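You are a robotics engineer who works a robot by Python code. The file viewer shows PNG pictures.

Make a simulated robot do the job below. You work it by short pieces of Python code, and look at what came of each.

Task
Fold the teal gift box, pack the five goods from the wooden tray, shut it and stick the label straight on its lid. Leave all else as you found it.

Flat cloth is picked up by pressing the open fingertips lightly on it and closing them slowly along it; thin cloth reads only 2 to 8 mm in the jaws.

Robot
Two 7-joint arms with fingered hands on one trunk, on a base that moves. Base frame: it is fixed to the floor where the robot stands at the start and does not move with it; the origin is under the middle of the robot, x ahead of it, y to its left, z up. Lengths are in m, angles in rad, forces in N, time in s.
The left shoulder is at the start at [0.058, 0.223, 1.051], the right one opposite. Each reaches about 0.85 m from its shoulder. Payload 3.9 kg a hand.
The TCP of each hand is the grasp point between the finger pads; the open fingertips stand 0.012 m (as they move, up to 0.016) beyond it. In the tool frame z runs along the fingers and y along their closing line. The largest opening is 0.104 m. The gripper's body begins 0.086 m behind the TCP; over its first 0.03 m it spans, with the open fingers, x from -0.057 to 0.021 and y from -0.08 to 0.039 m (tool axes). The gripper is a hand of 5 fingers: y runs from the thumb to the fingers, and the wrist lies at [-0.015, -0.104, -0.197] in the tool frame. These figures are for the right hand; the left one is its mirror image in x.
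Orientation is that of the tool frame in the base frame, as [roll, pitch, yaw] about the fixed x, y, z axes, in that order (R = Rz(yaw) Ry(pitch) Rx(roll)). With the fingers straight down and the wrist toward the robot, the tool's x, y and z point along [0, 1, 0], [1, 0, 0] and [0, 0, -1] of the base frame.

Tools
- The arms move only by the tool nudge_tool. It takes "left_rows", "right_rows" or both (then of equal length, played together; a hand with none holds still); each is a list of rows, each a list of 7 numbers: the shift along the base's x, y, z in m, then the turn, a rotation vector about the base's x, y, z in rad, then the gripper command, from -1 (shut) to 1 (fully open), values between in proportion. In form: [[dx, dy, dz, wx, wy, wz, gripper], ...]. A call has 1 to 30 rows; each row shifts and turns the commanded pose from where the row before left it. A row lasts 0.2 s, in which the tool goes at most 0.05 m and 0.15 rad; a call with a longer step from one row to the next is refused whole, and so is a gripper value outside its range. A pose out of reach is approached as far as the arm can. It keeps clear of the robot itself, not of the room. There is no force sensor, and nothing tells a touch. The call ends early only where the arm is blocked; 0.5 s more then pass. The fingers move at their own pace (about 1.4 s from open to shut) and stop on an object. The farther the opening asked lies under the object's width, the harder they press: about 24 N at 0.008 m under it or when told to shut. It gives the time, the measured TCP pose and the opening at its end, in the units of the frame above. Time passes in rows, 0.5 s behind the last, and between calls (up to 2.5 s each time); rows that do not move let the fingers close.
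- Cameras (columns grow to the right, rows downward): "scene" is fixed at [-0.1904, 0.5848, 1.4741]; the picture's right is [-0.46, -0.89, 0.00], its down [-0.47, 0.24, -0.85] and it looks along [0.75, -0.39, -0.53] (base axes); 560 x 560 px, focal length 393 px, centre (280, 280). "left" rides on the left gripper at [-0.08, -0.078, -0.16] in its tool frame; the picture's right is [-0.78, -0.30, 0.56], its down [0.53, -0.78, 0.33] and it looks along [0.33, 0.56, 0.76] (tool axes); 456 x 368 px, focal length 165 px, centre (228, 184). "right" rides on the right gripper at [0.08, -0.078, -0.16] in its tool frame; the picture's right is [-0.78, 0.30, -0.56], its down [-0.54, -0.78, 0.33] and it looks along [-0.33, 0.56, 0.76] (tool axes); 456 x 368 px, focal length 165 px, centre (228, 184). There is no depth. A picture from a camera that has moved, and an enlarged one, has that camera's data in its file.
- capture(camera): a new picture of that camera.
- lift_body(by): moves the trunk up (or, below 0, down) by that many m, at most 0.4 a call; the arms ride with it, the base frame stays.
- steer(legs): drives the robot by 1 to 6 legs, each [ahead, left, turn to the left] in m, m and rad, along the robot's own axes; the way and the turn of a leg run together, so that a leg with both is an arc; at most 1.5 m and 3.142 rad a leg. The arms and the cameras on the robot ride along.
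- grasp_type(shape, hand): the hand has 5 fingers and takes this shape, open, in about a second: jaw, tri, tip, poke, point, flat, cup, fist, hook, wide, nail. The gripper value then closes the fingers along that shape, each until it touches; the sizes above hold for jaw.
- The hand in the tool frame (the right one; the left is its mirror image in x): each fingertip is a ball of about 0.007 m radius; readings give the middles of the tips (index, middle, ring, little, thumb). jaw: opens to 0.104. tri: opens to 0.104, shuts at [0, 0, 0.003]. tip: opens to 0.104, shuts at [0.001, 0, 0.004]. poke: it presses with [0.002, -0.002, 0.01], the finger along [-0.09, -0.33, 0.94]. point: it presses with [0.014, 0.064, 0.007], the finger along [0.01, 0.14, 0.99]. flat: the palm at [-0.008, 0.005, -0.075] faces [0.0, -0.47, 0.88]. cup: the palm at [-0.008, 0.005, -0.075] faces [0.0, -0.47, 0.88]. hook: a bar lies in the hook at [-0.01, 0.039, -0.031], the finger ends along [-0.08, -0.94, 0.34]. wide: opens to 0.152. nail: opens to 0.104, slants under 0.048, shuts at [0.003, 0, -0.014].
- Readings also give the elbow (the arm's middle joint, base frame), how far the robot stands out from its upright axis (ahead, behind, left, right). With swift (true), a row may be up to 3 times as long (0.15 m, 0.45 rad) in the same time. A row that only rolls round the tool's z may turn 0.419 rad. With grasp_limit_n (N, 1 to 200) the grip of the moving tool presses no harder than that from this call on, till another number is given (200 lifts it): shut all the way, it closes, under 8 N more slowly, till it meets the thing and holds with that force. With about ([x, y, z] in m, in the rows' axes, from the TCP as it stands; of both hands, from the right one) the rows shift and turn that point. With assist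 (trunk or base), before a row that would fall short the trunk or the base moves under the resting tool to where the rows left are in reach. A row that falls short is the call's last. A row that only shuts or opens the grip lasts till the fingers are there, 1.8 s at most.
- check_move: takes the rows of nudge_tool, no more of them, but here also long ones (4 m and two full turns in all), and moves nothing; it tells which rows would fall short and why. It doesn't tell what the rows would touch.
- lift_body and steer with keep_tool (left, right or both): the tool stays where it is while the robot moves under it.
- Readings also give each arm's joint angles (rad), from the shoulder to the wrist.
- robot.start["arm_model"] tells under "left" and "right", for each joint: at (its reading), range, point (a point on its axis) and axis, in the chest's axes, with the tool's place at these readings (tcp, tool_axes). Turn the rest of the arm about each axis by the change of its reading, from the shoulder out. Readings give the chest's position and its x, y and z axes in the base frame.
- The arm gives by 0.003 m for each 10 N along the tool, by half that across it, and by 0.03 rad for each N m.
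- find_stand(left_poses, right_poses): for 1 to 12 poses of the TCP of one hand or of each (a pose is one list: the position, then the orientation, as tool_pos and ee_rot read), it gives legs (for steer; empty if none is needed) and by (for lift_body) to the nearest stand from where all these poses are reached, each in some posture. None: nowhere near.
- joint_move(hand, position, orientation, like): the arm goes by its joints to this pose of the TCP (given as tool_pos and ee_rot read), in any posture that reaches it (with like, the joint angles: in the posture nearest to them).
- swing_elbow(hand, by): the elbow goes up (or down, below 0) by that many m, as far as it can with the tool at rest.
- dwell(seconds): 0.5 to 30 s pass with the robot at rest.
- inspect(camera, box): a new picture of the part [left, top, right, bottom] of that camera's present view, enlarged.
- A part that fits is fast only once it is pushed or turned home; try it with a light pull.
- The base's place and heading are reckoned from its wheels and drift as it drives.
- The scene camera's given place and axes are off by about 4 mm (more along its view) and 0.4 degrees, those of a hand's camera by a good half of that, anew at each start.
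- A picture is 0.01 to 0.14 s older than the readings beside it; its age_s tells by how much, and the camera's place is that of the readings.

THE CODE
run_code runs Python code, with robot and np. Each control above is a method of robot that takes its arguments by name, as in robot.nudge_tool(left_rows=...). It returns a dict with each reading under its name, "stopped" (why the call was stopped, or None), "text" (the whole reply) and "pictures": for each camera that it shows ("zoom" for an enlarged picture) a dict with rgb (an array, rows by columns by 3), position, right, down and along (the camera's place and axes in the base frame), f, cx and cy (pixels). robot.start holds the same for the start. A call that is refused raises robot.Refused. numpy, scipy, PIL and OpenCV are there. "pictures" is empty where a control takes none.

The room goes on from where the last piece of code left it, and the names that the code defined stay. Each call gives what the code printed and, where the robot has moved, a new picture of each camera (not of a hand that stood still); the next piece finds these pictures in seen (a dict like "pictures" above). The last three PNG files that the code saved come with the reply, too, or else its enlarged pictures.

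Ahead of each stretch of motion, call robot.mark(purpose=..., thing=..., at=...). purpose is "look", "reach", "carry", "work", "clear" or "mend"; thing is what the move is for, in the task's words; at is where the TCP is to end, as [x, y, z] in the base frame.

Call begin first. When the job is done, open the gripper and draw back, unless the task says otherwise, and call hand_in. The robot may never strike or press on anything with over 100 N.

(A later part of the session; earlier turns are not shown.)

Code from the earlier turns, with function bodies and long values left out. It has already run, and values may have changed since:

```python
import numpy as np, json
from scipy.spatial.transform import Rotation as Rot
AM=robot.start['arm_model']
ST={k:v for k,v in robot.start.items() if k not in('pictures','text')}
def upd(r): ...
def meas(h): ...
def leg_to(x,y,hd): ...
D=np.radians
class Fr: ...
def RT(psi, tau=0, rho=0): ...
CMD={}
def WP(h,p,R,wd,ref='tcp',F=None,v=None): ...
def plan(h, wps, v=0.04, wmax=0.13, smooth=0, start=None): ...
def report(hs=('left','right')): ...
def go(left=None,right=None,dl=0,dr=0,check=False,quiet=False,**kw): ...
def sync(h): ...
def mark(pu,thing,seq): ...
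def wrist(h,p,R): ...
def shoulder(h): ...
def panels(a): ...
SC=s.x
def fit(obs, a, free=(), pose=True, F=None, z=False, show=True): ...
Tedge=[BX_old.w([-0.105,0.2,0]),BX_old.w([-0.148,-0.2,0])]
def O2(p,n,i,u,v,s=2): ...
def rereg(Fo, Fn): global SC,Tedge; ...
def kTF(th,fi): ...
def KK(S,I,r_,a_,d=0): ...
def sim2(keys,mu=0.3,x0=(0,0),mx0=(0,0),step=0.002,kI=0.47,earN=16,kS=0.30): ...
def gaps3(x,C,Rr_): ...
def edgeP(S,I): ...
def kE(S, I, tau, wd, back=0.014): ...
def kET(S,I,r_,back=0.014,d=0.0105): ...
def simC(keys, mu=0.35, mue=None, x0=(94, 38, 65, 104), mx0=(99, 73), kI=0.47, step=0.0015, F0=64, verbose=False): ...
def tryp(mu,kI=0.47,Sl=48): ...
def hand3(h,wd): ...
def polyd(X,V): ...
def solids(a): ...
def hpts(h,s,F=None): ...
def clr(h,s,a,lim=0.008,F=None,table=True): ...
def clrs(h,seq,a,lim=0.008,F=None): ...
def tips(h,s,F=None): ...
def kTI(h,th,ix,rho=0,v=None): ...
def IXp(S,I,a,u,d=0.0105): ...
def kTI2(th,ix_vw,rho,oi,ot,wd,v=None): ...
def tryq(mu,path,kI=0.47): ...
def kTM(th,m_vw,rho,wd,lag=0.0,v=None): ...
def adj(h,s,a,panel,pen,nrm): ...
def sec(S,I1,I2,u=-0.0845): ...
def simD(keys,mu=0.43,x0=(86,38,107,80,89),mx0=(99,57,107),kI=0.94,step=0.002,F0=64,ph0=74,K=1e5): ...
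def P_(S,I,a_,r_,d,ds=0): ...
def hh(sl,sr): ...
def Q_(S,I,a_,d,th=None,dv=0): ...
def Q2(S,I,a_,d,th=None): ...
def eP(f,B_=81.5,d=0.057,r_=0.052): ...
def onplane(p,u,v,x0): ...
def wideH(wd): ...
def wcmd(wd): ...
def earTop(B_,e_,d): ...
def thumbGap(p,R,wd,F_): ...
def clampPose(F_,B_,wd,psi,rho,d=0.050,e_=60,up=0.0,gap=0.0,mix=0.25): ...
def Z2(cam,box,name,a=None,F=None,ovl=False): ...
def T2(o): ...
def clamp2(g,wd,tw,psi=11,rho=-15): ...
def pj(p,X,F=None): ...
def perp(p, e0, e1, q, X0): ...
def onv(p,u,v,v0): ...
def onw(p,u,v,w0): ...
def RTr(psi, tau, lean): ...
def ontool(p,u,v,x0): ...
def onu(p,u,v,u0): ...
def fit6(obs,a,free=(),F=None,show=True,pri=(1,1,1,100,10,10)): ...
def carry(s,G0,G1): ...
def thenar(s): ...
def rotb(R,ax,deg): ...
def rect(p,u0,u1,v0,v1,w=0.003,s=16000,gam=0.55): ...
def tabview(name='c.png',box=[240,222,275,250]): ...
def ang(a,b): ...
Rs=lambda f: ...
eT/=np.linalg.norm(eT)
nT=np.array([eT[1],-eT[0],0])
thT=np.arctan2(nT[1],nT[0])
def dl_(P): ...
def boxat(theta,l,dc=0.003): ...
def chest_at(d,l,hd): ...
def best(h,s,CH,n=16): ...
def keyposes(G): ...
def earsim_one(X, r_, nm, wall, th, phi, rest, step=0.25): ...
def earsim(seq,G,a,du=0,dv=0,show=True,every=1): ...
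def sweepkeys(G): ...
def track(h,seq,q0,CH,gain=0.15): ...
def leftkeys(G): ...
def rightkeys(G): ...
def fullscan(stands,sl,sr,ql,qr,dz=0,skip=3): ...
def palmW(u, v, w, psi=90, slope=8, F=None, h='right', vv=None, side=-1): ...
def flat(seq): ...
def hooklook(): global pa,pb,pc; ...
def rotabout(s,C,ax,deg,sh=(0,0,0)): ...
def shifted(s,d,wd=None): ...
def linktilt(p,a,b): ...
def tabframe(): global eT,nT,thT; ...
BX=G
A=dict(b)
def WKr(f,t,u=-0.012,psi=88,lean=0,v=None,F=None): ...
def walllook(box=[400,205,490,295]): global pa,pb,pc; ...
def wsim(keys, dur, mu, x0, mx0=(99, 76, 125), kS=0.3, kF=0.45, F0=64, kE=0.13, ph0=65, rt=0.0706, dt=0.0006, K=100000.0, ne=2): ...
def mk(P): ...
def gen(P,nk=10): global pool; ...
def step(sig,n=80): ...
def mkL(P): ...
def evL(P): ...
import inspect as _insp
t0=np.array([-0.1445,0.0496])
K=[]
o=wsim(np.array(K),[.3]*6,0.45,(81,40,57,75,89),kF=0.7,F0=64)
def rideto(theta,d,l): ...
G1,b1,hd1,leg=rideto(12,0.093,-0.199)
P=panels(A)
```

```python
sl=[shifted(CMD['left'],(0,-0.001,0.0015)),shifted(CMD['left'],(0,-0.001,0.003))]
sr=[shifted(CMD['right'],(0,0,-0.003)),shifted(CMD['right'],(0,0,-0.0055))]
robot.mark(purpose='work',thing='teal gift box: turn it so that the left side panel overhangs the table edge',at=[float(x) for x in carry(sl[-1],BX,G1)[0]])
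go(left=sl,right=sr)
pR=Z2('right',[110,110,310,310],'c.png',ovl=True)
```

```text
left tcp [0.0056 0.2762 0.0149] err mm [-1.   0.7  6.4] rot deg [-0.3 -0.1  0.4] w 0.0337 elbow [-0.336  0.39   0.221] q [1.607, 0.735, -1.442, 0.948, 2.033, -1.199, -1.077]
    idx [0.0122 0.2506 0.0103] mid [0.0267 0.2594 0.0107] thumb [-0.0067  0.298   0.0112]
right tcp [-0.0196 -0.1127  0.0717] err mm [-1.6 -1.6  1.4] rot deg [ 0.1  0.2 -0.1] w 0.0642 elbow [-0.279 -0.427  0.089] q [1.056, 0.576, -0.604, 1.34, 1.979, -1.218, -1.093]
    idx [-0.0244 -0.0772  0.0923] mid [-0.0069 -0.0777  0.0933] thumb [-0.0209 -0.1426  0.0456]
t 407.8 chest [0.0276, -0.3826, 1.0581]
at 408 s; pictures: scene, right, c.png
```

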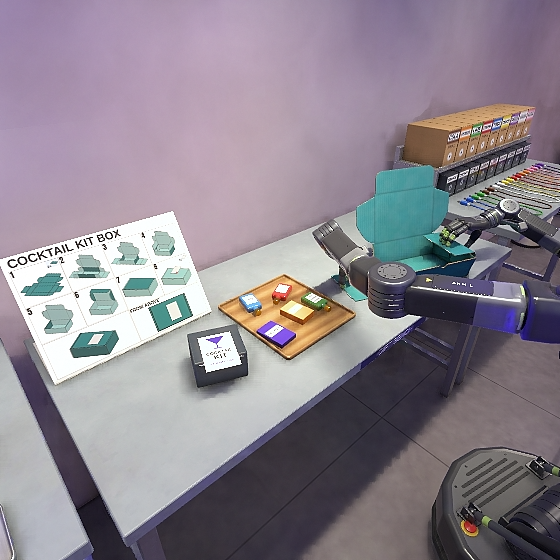

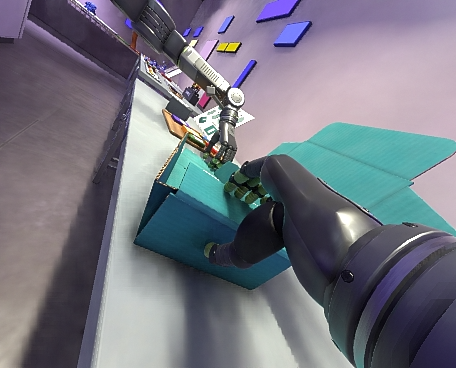

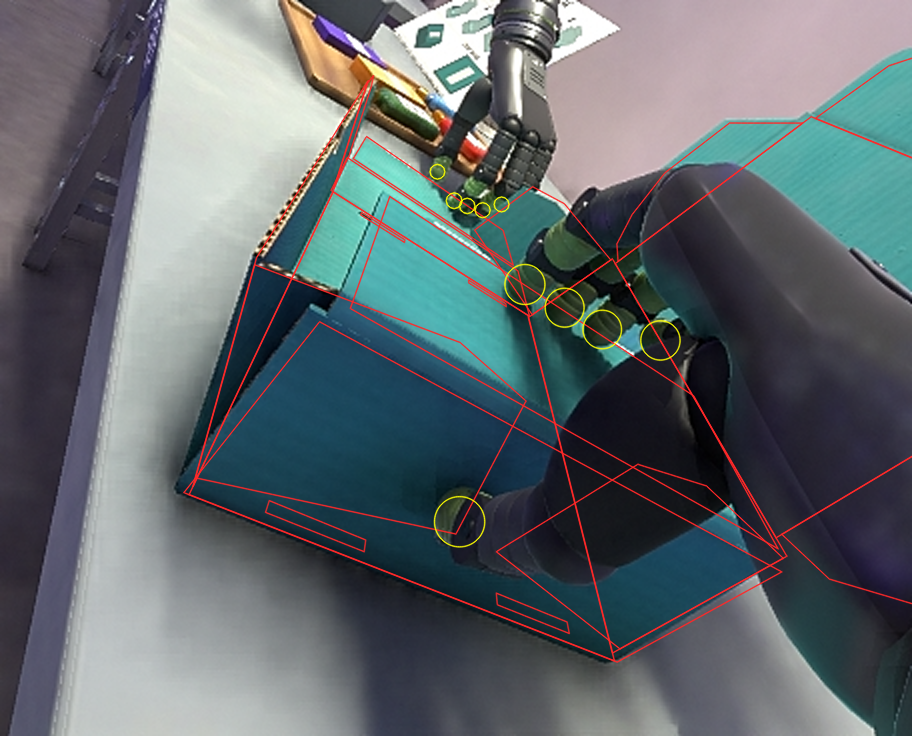

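```python
def basefr():
    x,y,h=ST['robot x, y, heading'];return Fr(np.array([x,y,BX.O[2]]),h)
def ride(legs):
    global BX
    B0=basefr();r=upd(robot.steer(legs=legs));B1=basefr()
    for h in('left','right'): CMD[h]=list(carry(CMD[h],B0,B1))
    BX=Fr(B1.w(B0.b(BX.O)),BX.th+B1.th-B0.th);print('base',ST['robot x, y, heading'],r.get('stopped'));return r
BXold=BX
r=ride([leg]);report()
pS=Z2('scene',[320,150,500,330],'a.png',ovl=True)
pL=Z2('left',[130,0,380,250],'b.png',ovl=True)
pR=Z2('right',[110,110,310,310],'c.png',ovl=True)
```

```text
base [0.0574, -0.7121, 0.572] None
left tcp [0.0026 0.2786 0.0142] err mm [-4.   3.   5.7] rot deg [-0.4 -0.1  0.3] w 0.0352 elbow [-0.34   0.39   0.223] q [1.607, 0.737, -1.442, 0.953, 2.032, -1.197, -1.075]
    idx [0.0096 0.2547 0.0104] mid [0.0236 0.2617 0.01  ] thumb [-0.0097  0.3003  0.0104]
right tcp [-0.0231 -0.1059  0.07  ] err mm [-5.1  5.1 -0.3] rot deg [ 0.3  0.3 -0.1] w 0.0651 elbow [-0.283 -0.427  0.09 ] q [1.054, 0.576, -0.602, 1.34, 1.981, -1.216, -1.094]
    idx [-0.0279 -0.0705  0.0907] mid [-0.0117 -0.072   0.0913] thumb [-0.0239 -0.1373  0.0431]
t 410.6 chest [0.0723, -0.7023, 1.0582]
at 411 s; pictures: scene, right, left, a.png, b.png, c.png
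```

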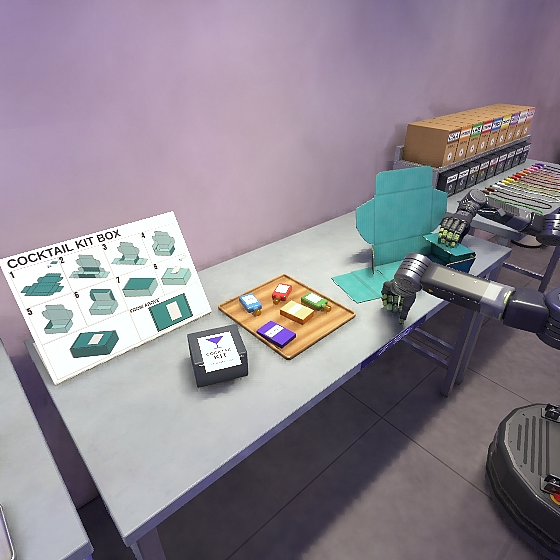

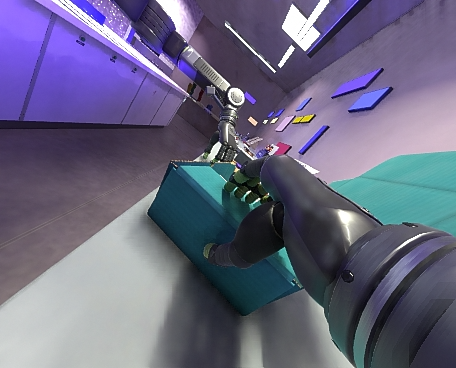

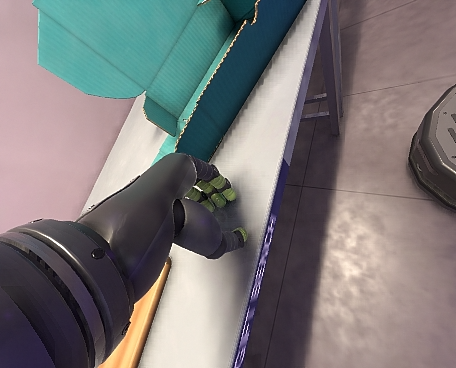

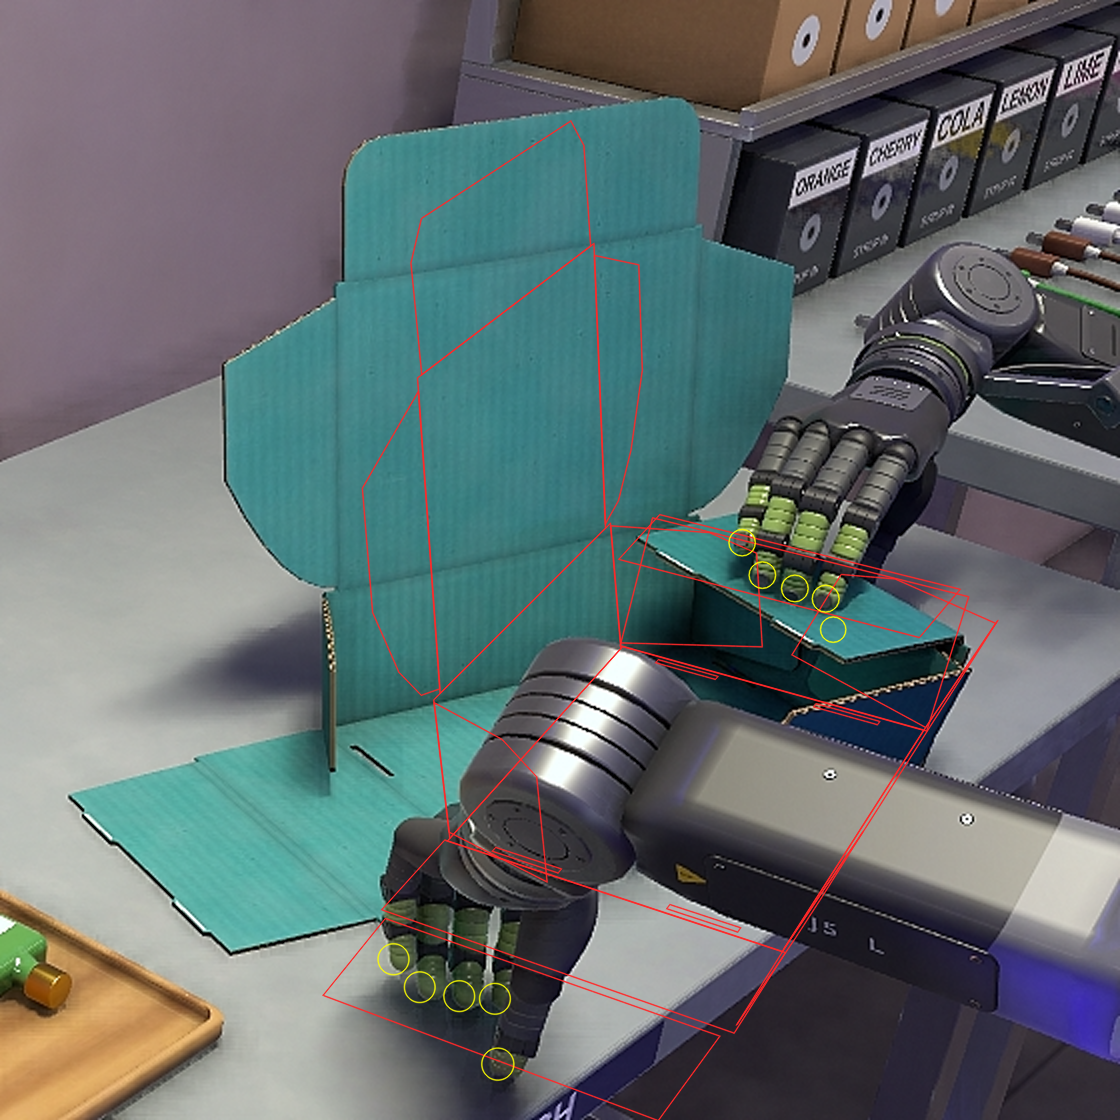

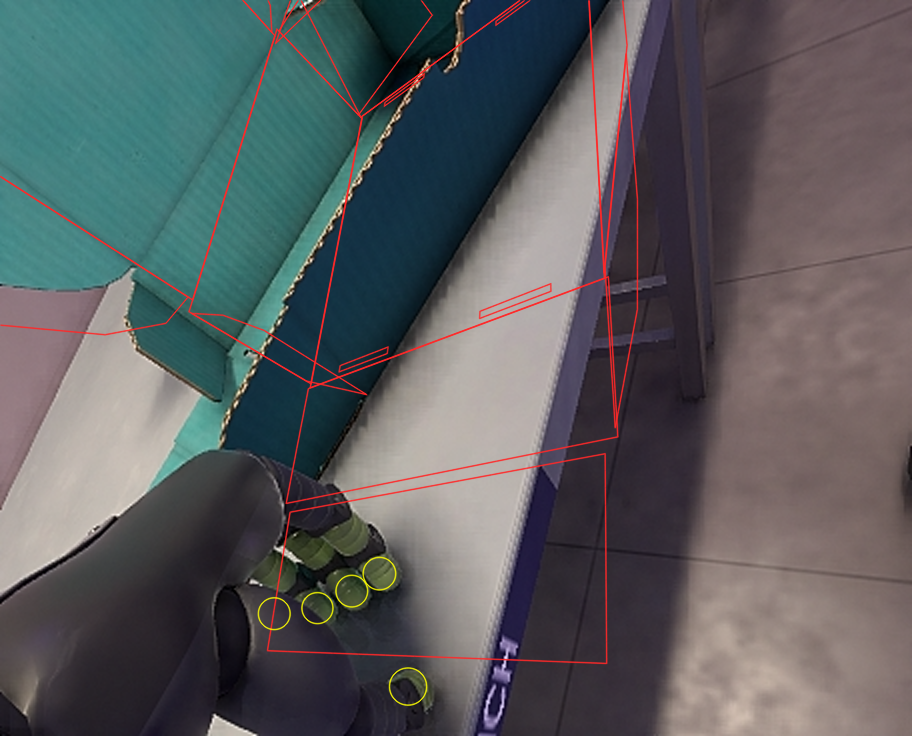

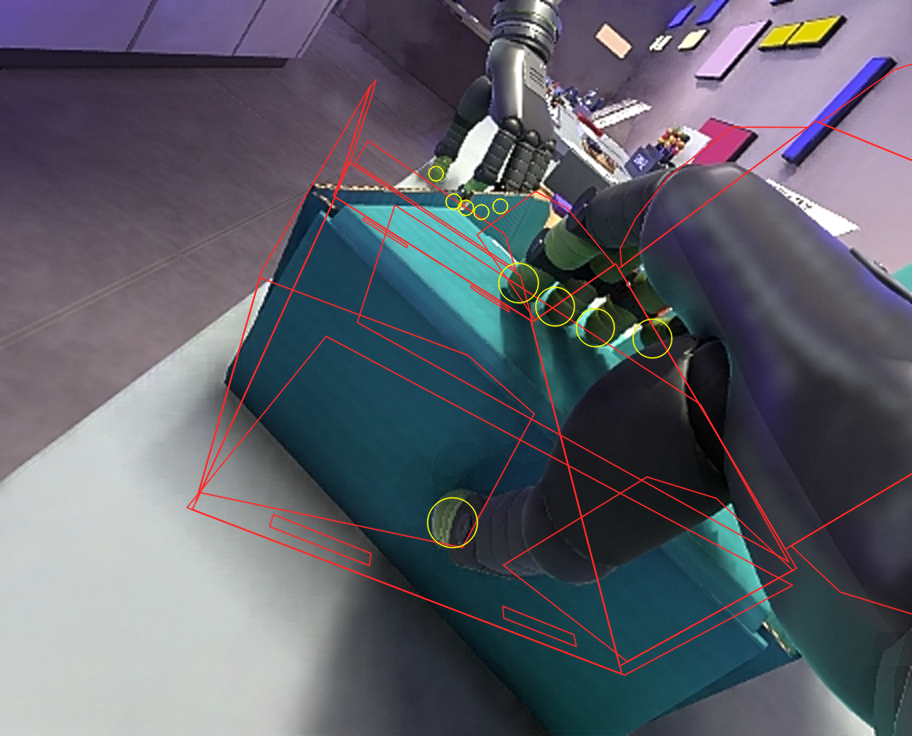

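```python
BX=BXold
pS=Z2('scene',[320,150,500,330],'a.png',ovl=True)
pL=Z2('left',[20,0,300,226],'b.png',ovl=True)
pR=Z2('right',[120,120,360,330],'c.png',ovl=True)
report()
```

```text
left tcp [-0.1965  0.2245  0.0142] err mm [-5.   0.4  5.7] rot deg [-0.3 -0.3  0.3] w 0.0352 elbow [-0.545  0.134  0.223] q [1.607, 0.737, -1.442, 0.953, 2.032, -1.197, -1.075]
    idx [-0.1777  0.2082  0.0104] mid [-0.1697  0.2217  0.01  ] thumb [-0.2185  0.2363  0.0104]
right tcp [-0.0113 -0.1134  0.07  ] err mm [-7.1  1.6 -0.3] rot deg [ 0.   0.4 -0.1] w 0.0651 elbow [-0.058 -0.524  0.09 ] q [1.054, 0.576, -0.602, 1.34, 1.981, -1.216, -1.094]
    idx [-0.0344 -0.0861  0.0907] mid [-0.0199 -0.0786  0.0913] thumb [ 0.0049 -0.1402  0.0431]
t 410.6 chest [0.0723, -0.7023, 1.0582]
at 411 s; pictures: a.png, b.png, c.png
```

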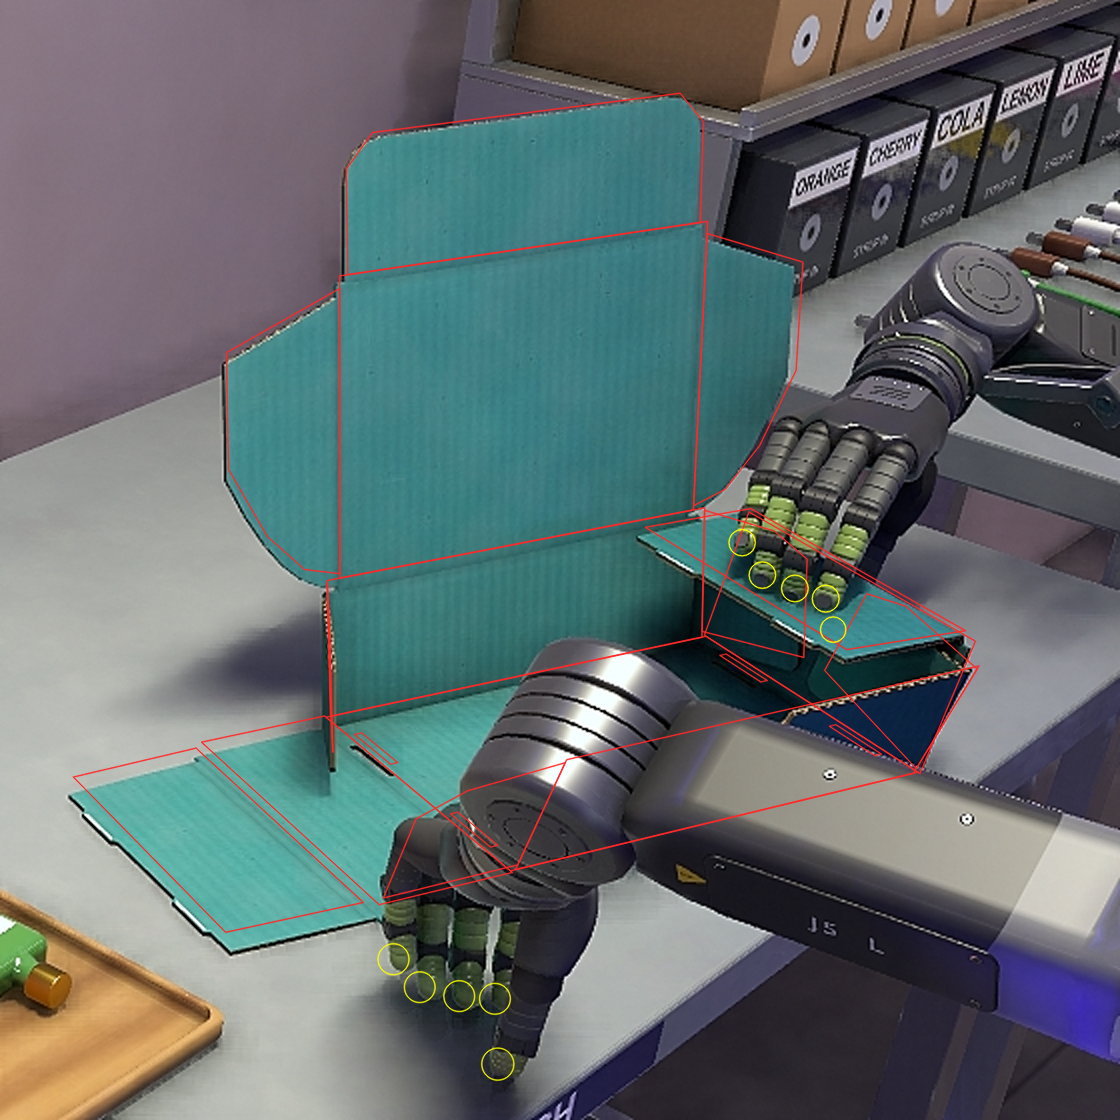

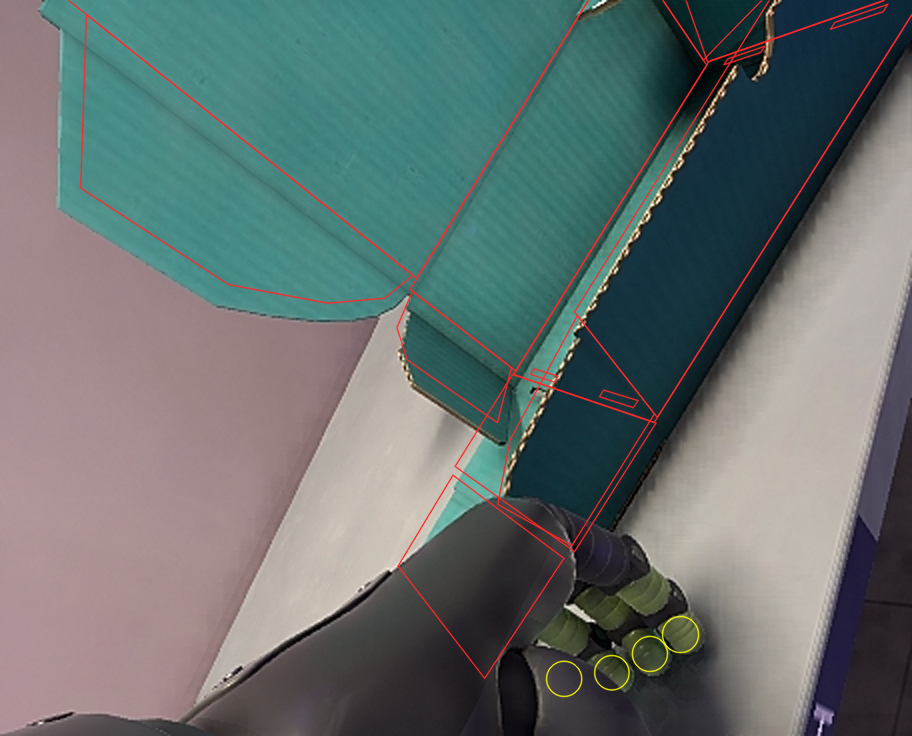

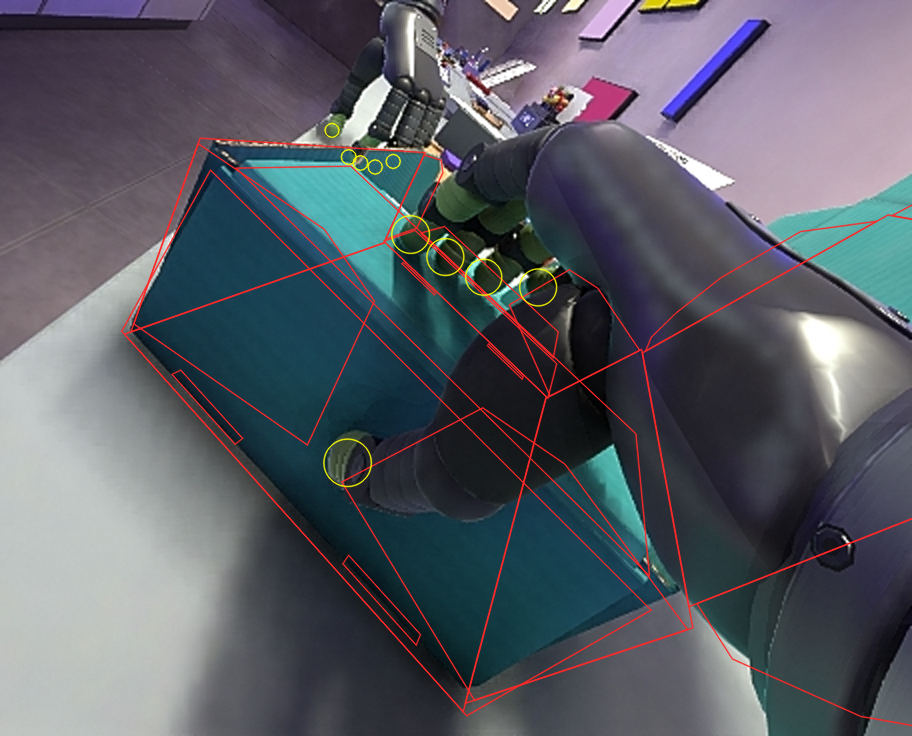

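```python
oS=[O2(pS,'IL',2,69,797),O2(pS,'IL',1,231,949),O2(pS,'SL',2,195,759),O2(pS,'slotL1','c',372,760),O2(pS,'lid',2,338,283),O2(pS,'lid',3,702,226),O2(pS,'fL',4,224,362),O2(pS,'fR',4,795,268),O2(pS,'eBL',1,332,770),O2(pS,'IR',1,845,659),O2(pS,'IR',2,637,539),O2(pS,'F',3,969,669)]
Gs,bs=fit(oS,A,['B','lid','eBL','F','IR','SR'])
oH=[O2(pL,'fL',4,59,208),O2(pL,'lid',2,60,27),O2(pL,'B',2,409,297),O2(pL,'eBL',1,503,442),O2(pR,'base',0,132,326),O2(pR,'SR',3,470,692),O2(pR,'SR',1,215,177),O2(pR,'SR',2,650,595),O2(pR,'F',3,215,143)]
Gh,bh=fit(oH,bs,['B','F','SR','eBL'])
print(dl_(Gs.O),np.degrees(Gs.th-thT))
```

```text
shift [-0.0071  0.0085  0.    ] turn 1.57 heading -3.84 {'B': np.float64(77.0), 'lid': np.float64(1.6), 'eBL': np.float64(58.0), 'F': np.float64(77.3), 'IR': np.float64(100.1), 'SR': np.float64(79.8)} res mm [-0.2 -1.5 -0.4  1.1  0.4 -1.3 -0.4  0.3 -0.5  1.5 -0.1  0.3 -0.   1.4  0.1 -0.9  0.   0.   0.   0.6 -0.  -0.6  1.  -1.1]
shift [-0.0061  0.0054 -0.    ] turn 2.82 heading -2.58 {'B': np.float64(74.5), 'F': np.float64(78.9), 'SR': np.float64(79.5), 'eBL': np.float64(55.8)} res mm [ 4.1  0.4 -2.8 -3.1 -1.4  4.5 -2.8 -2.2 -1.5  2.6  1.2 -1.  -1.3 -1.2  0.1 -0.8 -0.5  0.8]
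(np.float64(0.14051501821870438), np.float64(-0.18861040223441983)) -18.860082946520922
at 411 s; pictures: none, as the robot has not moved
```

```python
Gh2=Fr(Gh.O*0.7+Gs.O*0.3,Gh.th*0.7+Gs.th*0.3)
rereg(Gs,Gh2);tabframe();BX=Gh2;A=dict(bs);A['F']=77.5;A['B']=76.5
sync('left');CMD['left'][2]=0.035
pz=CMD['right'][0][2];sync('right');print('right z diff',pz-CMD['right'][0][2])
report()
print(np.degrees(thT),dl_(BX.O),np.degrees(BX.th-thT),'shoulder L',np.round(BX.b(shoulder('left')),3),'R',np.round(BX.b(shoulder('right')),3),'base',np.round(BX.b(basefr().O),3))
def earang(side,s,a,lim=0.0):
    # smallest ear angle at which the hand is outside of the ear
    k='eFL' if side<0 else 'eBL';X,r_,nm=hpts('left',s);out=None
    for ph in np.arange(140,-10,-1):
        b=dict(a);b[k]=ph;d=polyd(X,solids(b)[k])-r_-0.0015
        if d.min()<lim: return ph+1,nm[d.argmin()]
    return None
R0=RT(0,8,0)
for p in([-0.066,0.185],[-0.05,0.19],[-0.03,0.19],[-0.01,0.185],[0,0.17],[0,0.14],[0,0.11],[0,0.10],[0,0.095],[0,0.09]):
    s=WP('left',[p[0],p[1],0.045],R0,0.075)[:3]
    print(p,earang(-1,s,A),earang(1,s,A),round(np.linalg.norm(wrist('left',s[0],s[1])-shoulder('left')),3))
```

```text
right z diff 0.00031093785620128767
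left tcp [-0.1806  0.2261  0.0142] err mm [0. 0. 0.] rot deg [0. 0. 0.] w 0.0352 elbow [-0.533  0.151  0.223] q [1.607, 0.737, -1.442, 0.953, 2.032, -1.197, -1.075]
    idx [-0.1626  0.209   0.0104] mid [-0.154   0.2221  0.01  ] thumb [-0.2021  0.2388  0.0104]
right tcp [-0.01   -0.1194  0.07  ] err mm [0. 0. 0.] rot deg [0. 0. 0.] w 0.0651 elbow [-0.074 -0.528  0.09 ] q [1.054, 0.576, -0.602, 1.34, 1.981, -1.216, -1.094]
    idx [-0.032  -0.0912  0.0907] mid [-0.0171 -0.0843  0.0913] thumb [ 0.005  -0.1469  0.0431]
t 410.6 chest [0.0723, -0.7023, 1.0582]
15.898941493171213 (np.float64(0.14051501821870435), np.float64(-0.18861040223441983)) -18.860082946520922 shoulder L [-0.62  -0.158  0.25 ] R [-0.359 -0.52   0.251] base [-0.534 -0.374  0.   ]
[-0.066, 0.185] (np.int64(59), np.str_('index')) None 0.555
[-0.05, 0.19] (np.int64(14), np.str_('thumb')) None 0.571
[-0.03, 0.19] (np.int64(31), np.str_('thumb')) None 0.586
[-0.01, 0.185] (np.int64(47), np.str_('thumb')) (np.int64(59), np.str_('index')) 0.599
[0, 0.17] (np.int64(63), np.str_('thumb')) (np.int64(70), np.str_('index')) 0.598
[0, 0.14] (np.int64(91), np.str_('thumb')) (np.int64(95), np.str_('index')) 0.582
[0, 0.11] (np.int64(124), np.str_('thumb')) (np.int64(126), np.str_('index')) 0.566
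[0, 0.1] (np.int64(133), np.str_('thumb')) (np.int64(134), np.str_('index')) 0.561
[0, 0.095] (np.int64(137), np.str_('thumb')) (np.int64(137), np.str_('index')) 0.559
[0, 0.09] (np.int64(140), np.str_('thumb')) (np.int64(141), np.str_('index')) 0.556
at 411 s; pictures: none, as the robot has not moved
```

```python
print(np.round(AM['left']['range'],2).tolist())
R0=RT(0,12,0);W0=0.075
wp=[WP('left',[-0.13,0.24,0.045],RT(-12,8,0),0.06),WP('left',[-0.075,0.232,0.05],R0,W0),WP('left',[-0.064,0.215,0.05],R0,W0,v=0.025),WP('left',[-0.062,0.188,0.05],R0,W0,v=0.02)]
s1=plan('left',wp,v=0.04,smooth=1)
wp=[WP('left',p+[0.05],R0,W0,v=0.016) for p in([-0.045,0.19],[-0.025,0.189],[-0.008,0.183],[0.001,0.168],[0.001,0.14],[0.001,0.104])]
s2=plan('left',wp,smooth=1,start=s1[-1])
def aear(s):
    b=dict(A);e=earang(-1,s,A);f=earang(1,s,A)
    return (e and e[0],f and f[0])
clrs('left',s1,A,lim=0.012)
for s in s2: 
    b=dict(A);e,f=aear(s);b['eFL']=e or 0;b['eBL']=f or 58
    print(np.round(BX.b(s[0]),3),e,f,round(np.linalg.norm(wrist('left',s[0],s[1])-shoulder('left')),3),clr('left',s,b,0.006))
r=go(left=s1+s2,check=True)
```

```text
[[-1.15, 2.97], [-0.4, 2.57], [-2.57, 2.57], [0.03, 2.51], [-2.86, 2.86], [-2.01, 2.01], [-3.0, 3.0]]
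0 [-0.163  0.231  0.025] 0.577 {}
1 [-0.146  0.235  0.035] 0.575 {}
2 [-0.125  0.238  0.043] 0.573 {'index-eFL': 11}
3 [-0.099  0.234  0.048] 0.57 {}
4 [-0.076  0.224  0.049] 0.565 {}
5 [-0.065  0.207  0.05 ] 0.562 {'thumb-eFL': 5}
6 [-0.062  0.188  0.05 ] 0.551 {'thumb-eFL': -1}
[-0.047  0.189  0.05 ] 16 None 0.563 {'thumb-eFL': 1}
[-0.032  0.189  0.05 ] 29 None 0.575 {'thumb-eFL': 1}
[-0.018  0.185  0.05 ] 41 56 0.583 {'thumb-eFL': 0, 'index-eBL': 0}
[-0.007  0.177  0.05 ] 54 66 0.587 {'thumb-eFL': 1, 'index-eBL': 1}
[-0.001  0.164  0.05 ] 66 74 0.585 {'thumb-eFL': 0, 'index-eBL': 1}
[0.001 0.15  0.05 ] 81 86 0.578 {'thumb-eFL': 1, 'index-eBL': 0}
[0.001 0.134 0.05 ] 97 100 0.569 {'thumb-eFL': 1, 'index-eBL': 1}
[0.001 0.119 0.05 ] 113 116 0.561 {'thumb-eFL': 0, 'index-eBL': 0}
[0.001 0.104 0.05 ] 129 130 0.554 {'thumb-eFL': 1, 'index-eBL': 0}
16 rows: every row is in reach
left fingertips at the last pose, as now bent (base frame): [[0.64, -0.269, 0.852], [0.641, -0.252, 0.852], [0.641, -0.235, 0.855], [0.641, -0.221, 0.869], [0.591, -0.261, 0.843]]
at 411 s; pictures: scene
```

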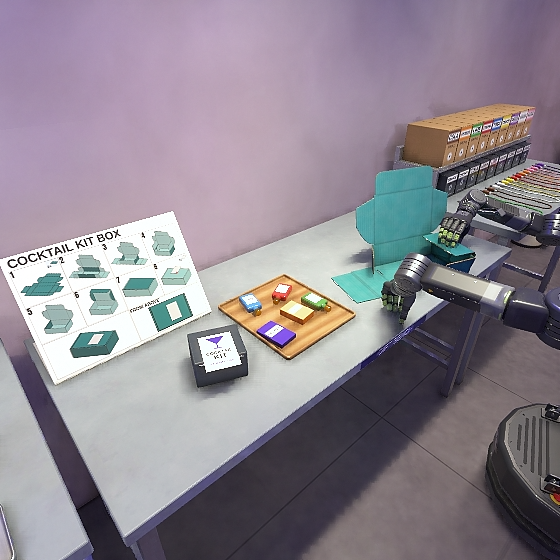

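```python
wp=[WP('left',[-0.13,0.246,0.045],RT(-12,8,0),0.06),WP('left',[-0.078,0.236,0.05],R0,W0),WP('left',[-0.068,0.215,0.05],R0,W0,v=0.025),WP('left',[-0.067,0.188,0.05],R0,W0,v=0.02)]
s1=plan('left',wp,v=0.04,smooth=1)
CMD['right'][2]=0.0654
sr=[shifted(CMD['right'],(0,0,-0.001*k)) for k in(1,2,3,4,5)]
mark('reach','teal gift box: left front ear',s1)
go(left=s1,right=sr)
pS=Z2('scene',[320,150,500,330],'a.png',ovl=True)
pL=Z2('left',[120,40,340,220],'b.png',ovl=True)
```

```text
left tcp [-0.071   0.1882  0.0497] err mm [-4.   0.2 -0.3] rot deg [ 0.2 -0.1  0.2] w 0.0756 elbow [-0.512  0.148  0.242] q [1.712, 0.675, -1.609, 1.196, 1.695, -0.661, -0.168]
    idx [-0.0267  0.1833  0.0546] mid [-0.0268  0.1997  0.0555] thumb [-0.1142  0.1878  0.038 ]
right tcp [-0.0082 -0.1189  0.0681] err mm [1.9 0.5 3.1] rot deg [ 0.3  0.  -0. ] w 0.065 elbow [-0.077 -0.526  0.082] q [1.054, 0.572, -0.6, 1.339, 1.981, -1.215, -1.098]
    idx [-0.0301 -0.0908  0.0889] mid [-0.0153 -0.0839  0.0896] thumb [ 0.0068 -0.1463  0.041 ]
t 412.5 chest [0.0714, -0.7034, 1.0558]
at 413 s; pictures: scene, left, a.png, b.png
```

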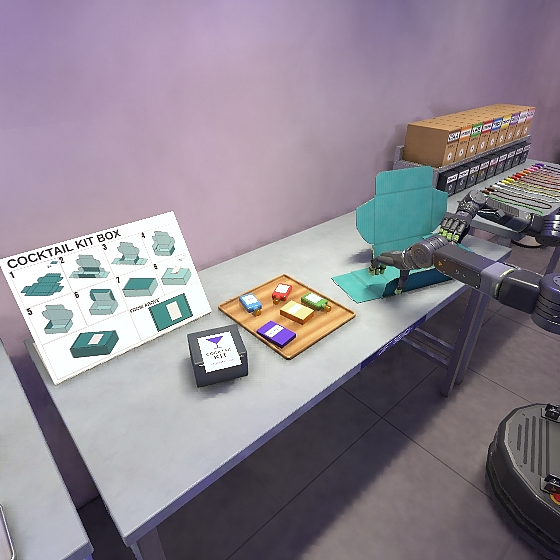

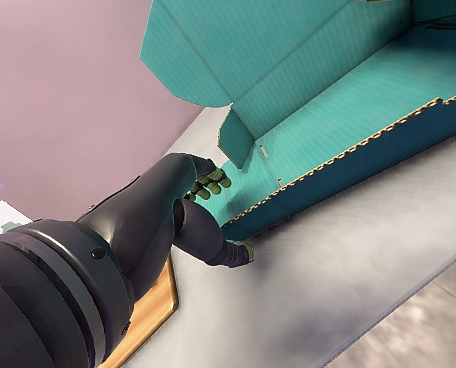

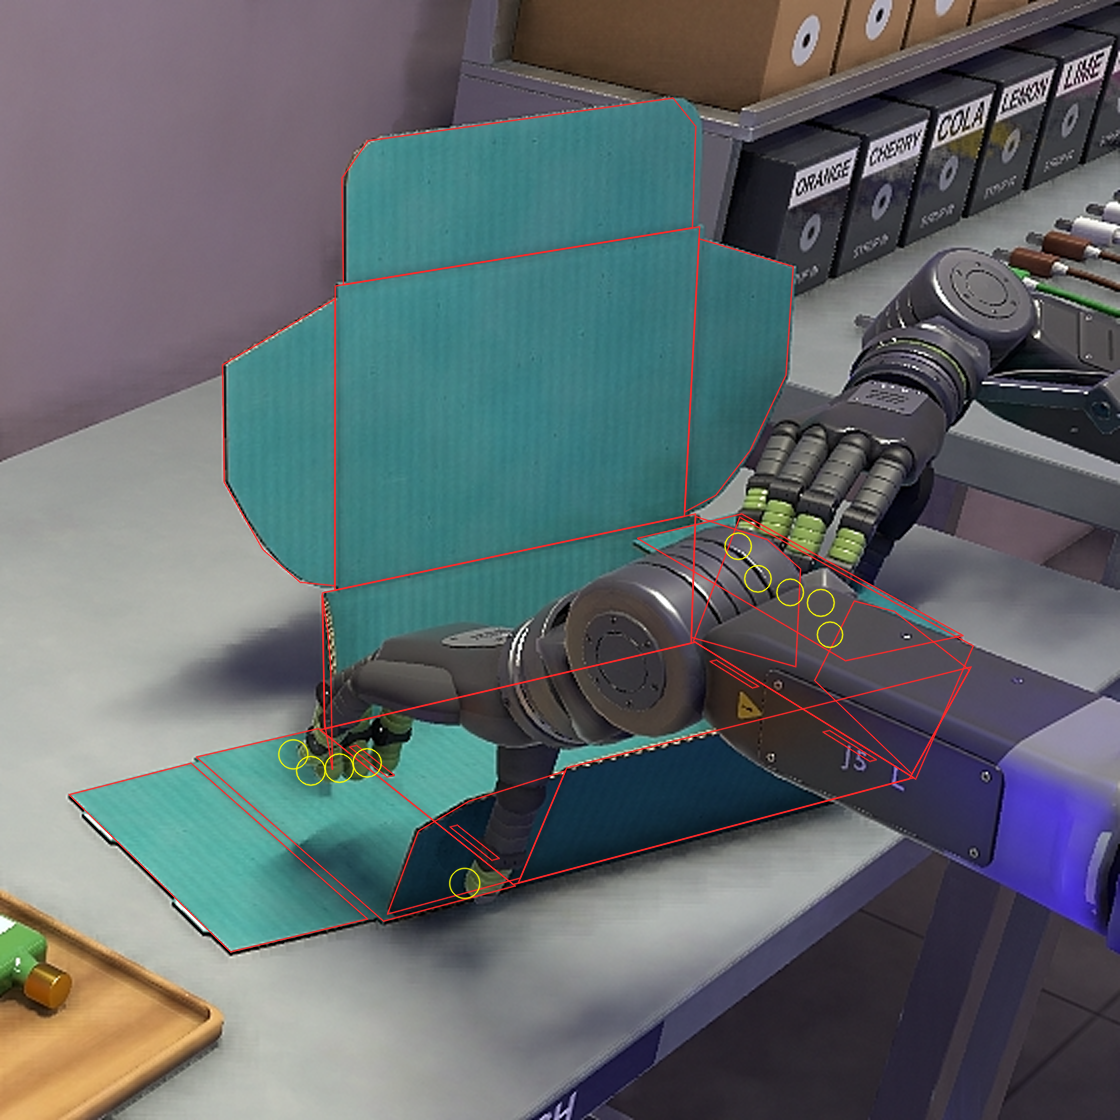

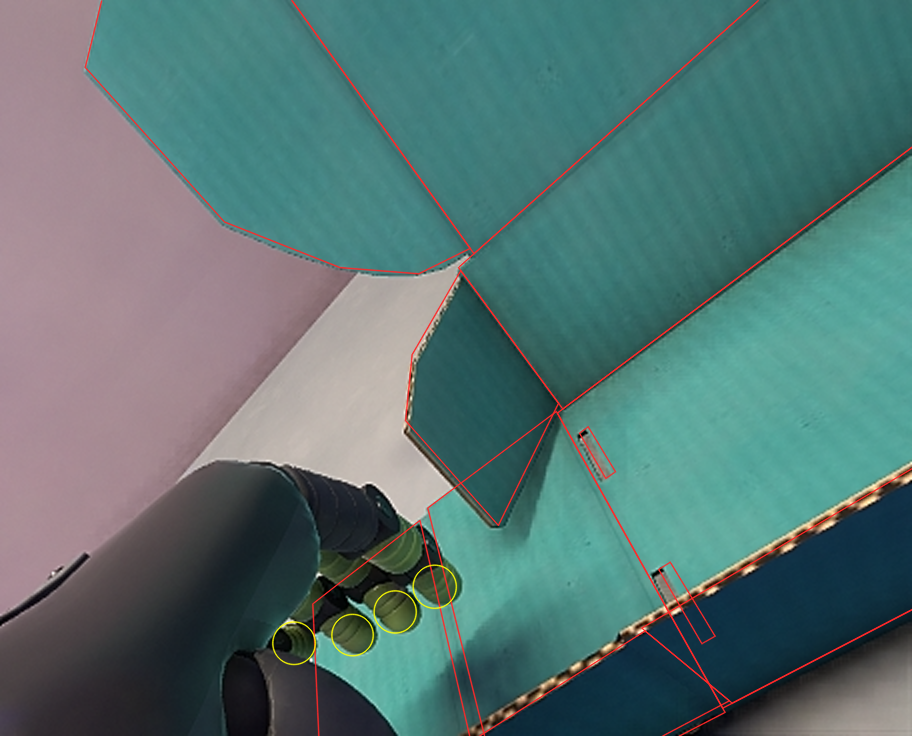

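```python
pT=Z2('scene',[360,255,420,315],'a.png',ovl=True)
pL=Z2('left',[200,120,300,280],'b.png',ovl=True)
print(SC)
```

```text
[-0.01418557 -0.04392463 -0.00438193  0.00169733 -0.00301235  0.02901678]
at 413 s; pictures: a.png, b.png
```

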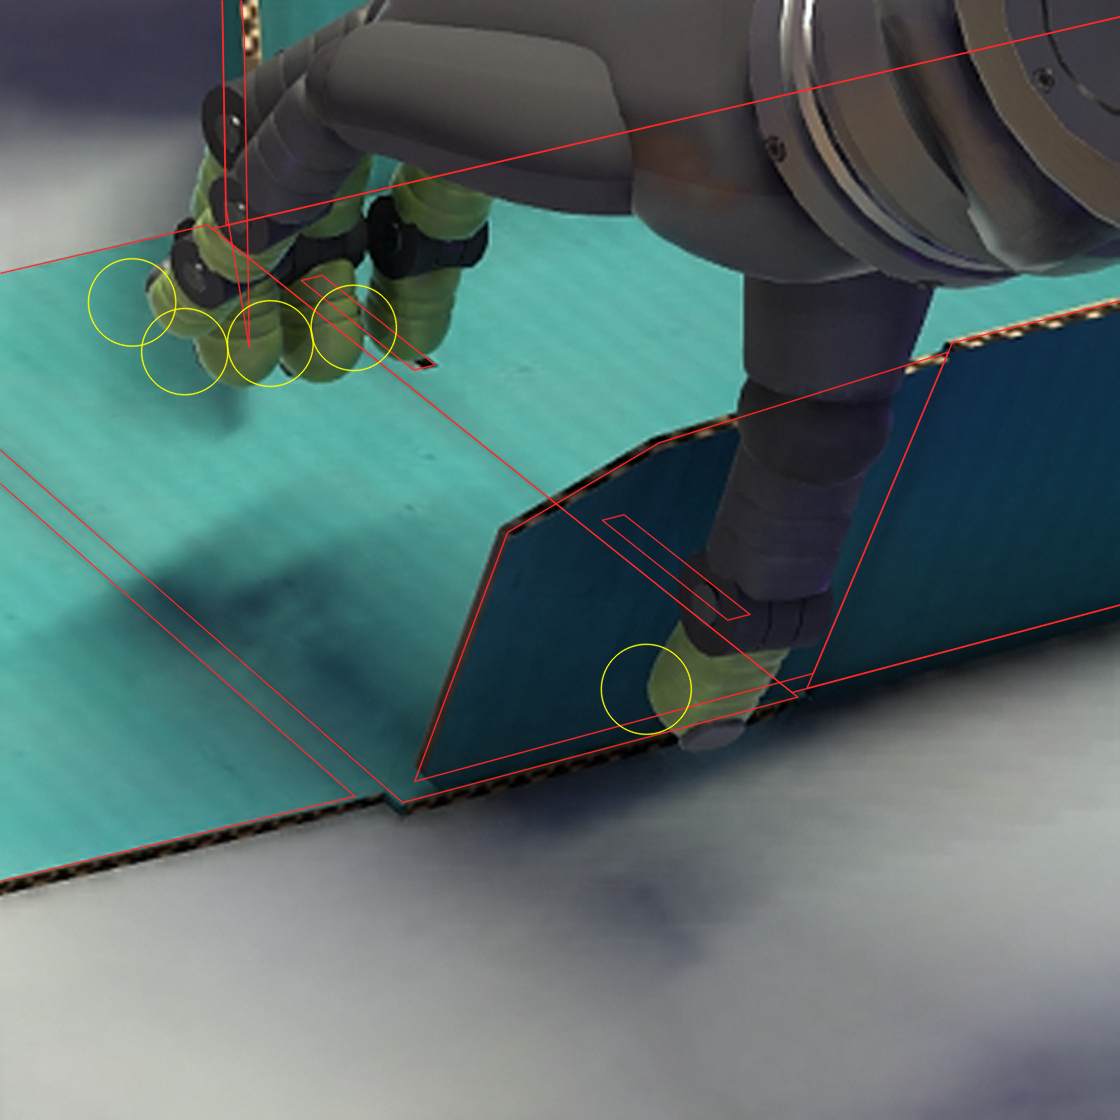

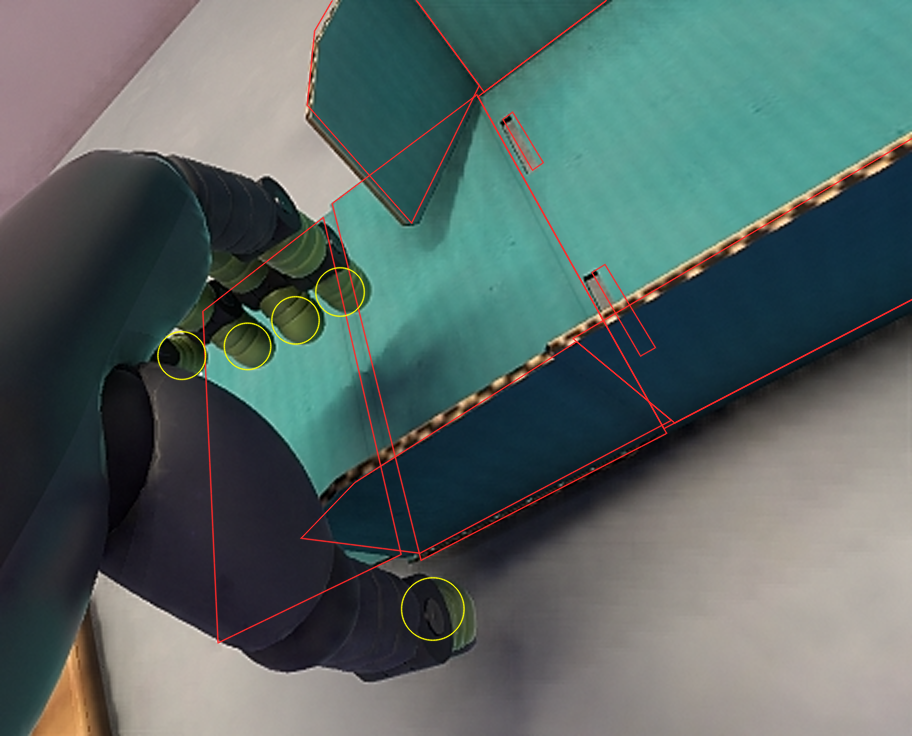

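```python
Gn=Fr(BX.w([0.0005,0.0062,0]),BX.th);rereg(BX,Gn);tabframe();BX=Gn
sync('left');CMD['left'][2]=W0
wp=[WP('left',p+[0.05],R0,W0,v=0.016) for p in([-0.045,0.188],[-0.025,0.189],[-0.008,0.184],[0.001,0.169],[0.001,0.14],[0.001,0.104])]
s2=plan('left',wp,smooth=1)
mark('work','teal gift box: fold both left ears in',s2)
go(left=s2)
A.update(eFL=129,eBL=130)
pS=Z2('scene',[320,150,500,330],'a.png',ovl=True)
pL=Z2('left',[140,90,340,290],'b.png',ovl=True)
```

```text
left tcp [0.0049 0.1045 0.049 ] err mm [ 3.9  0.5 -1. ] rot deg [ 0.1  0.2 -0.1] w 0.0777 elbow [-0.443  0.104  0.254] q [1.742, 0.431, -1.691, 1.087, 1.593, -0.614, 0.049]
    idx [0.0492 0.0994 0.0537] mid [0.0492 0.1158 0.0545] thumb [-0.04    0.1044  0.0356]
right tcp [-0.0088 -0.1265  0.0658] err mm [ 1.7 -0.8  0.8] rot deg [-0.  -0.  -0.2] w 0.0644 elbow [-0.079 -0.533  0.085] q [1.044, 0.572, -0.604, 1.333, 1.977, -1.213, -1.105]
    idx [-0.0306 -0.0981  0.0865] mid [-0.0158 -0.0913  0.0871] thumb [ 0.005  -0.1531  0.0395]
t 415.8 chest [0.0727, -0.7035, 1.06]
at 416 s; pictures: scene, left, a.png, b.png
```

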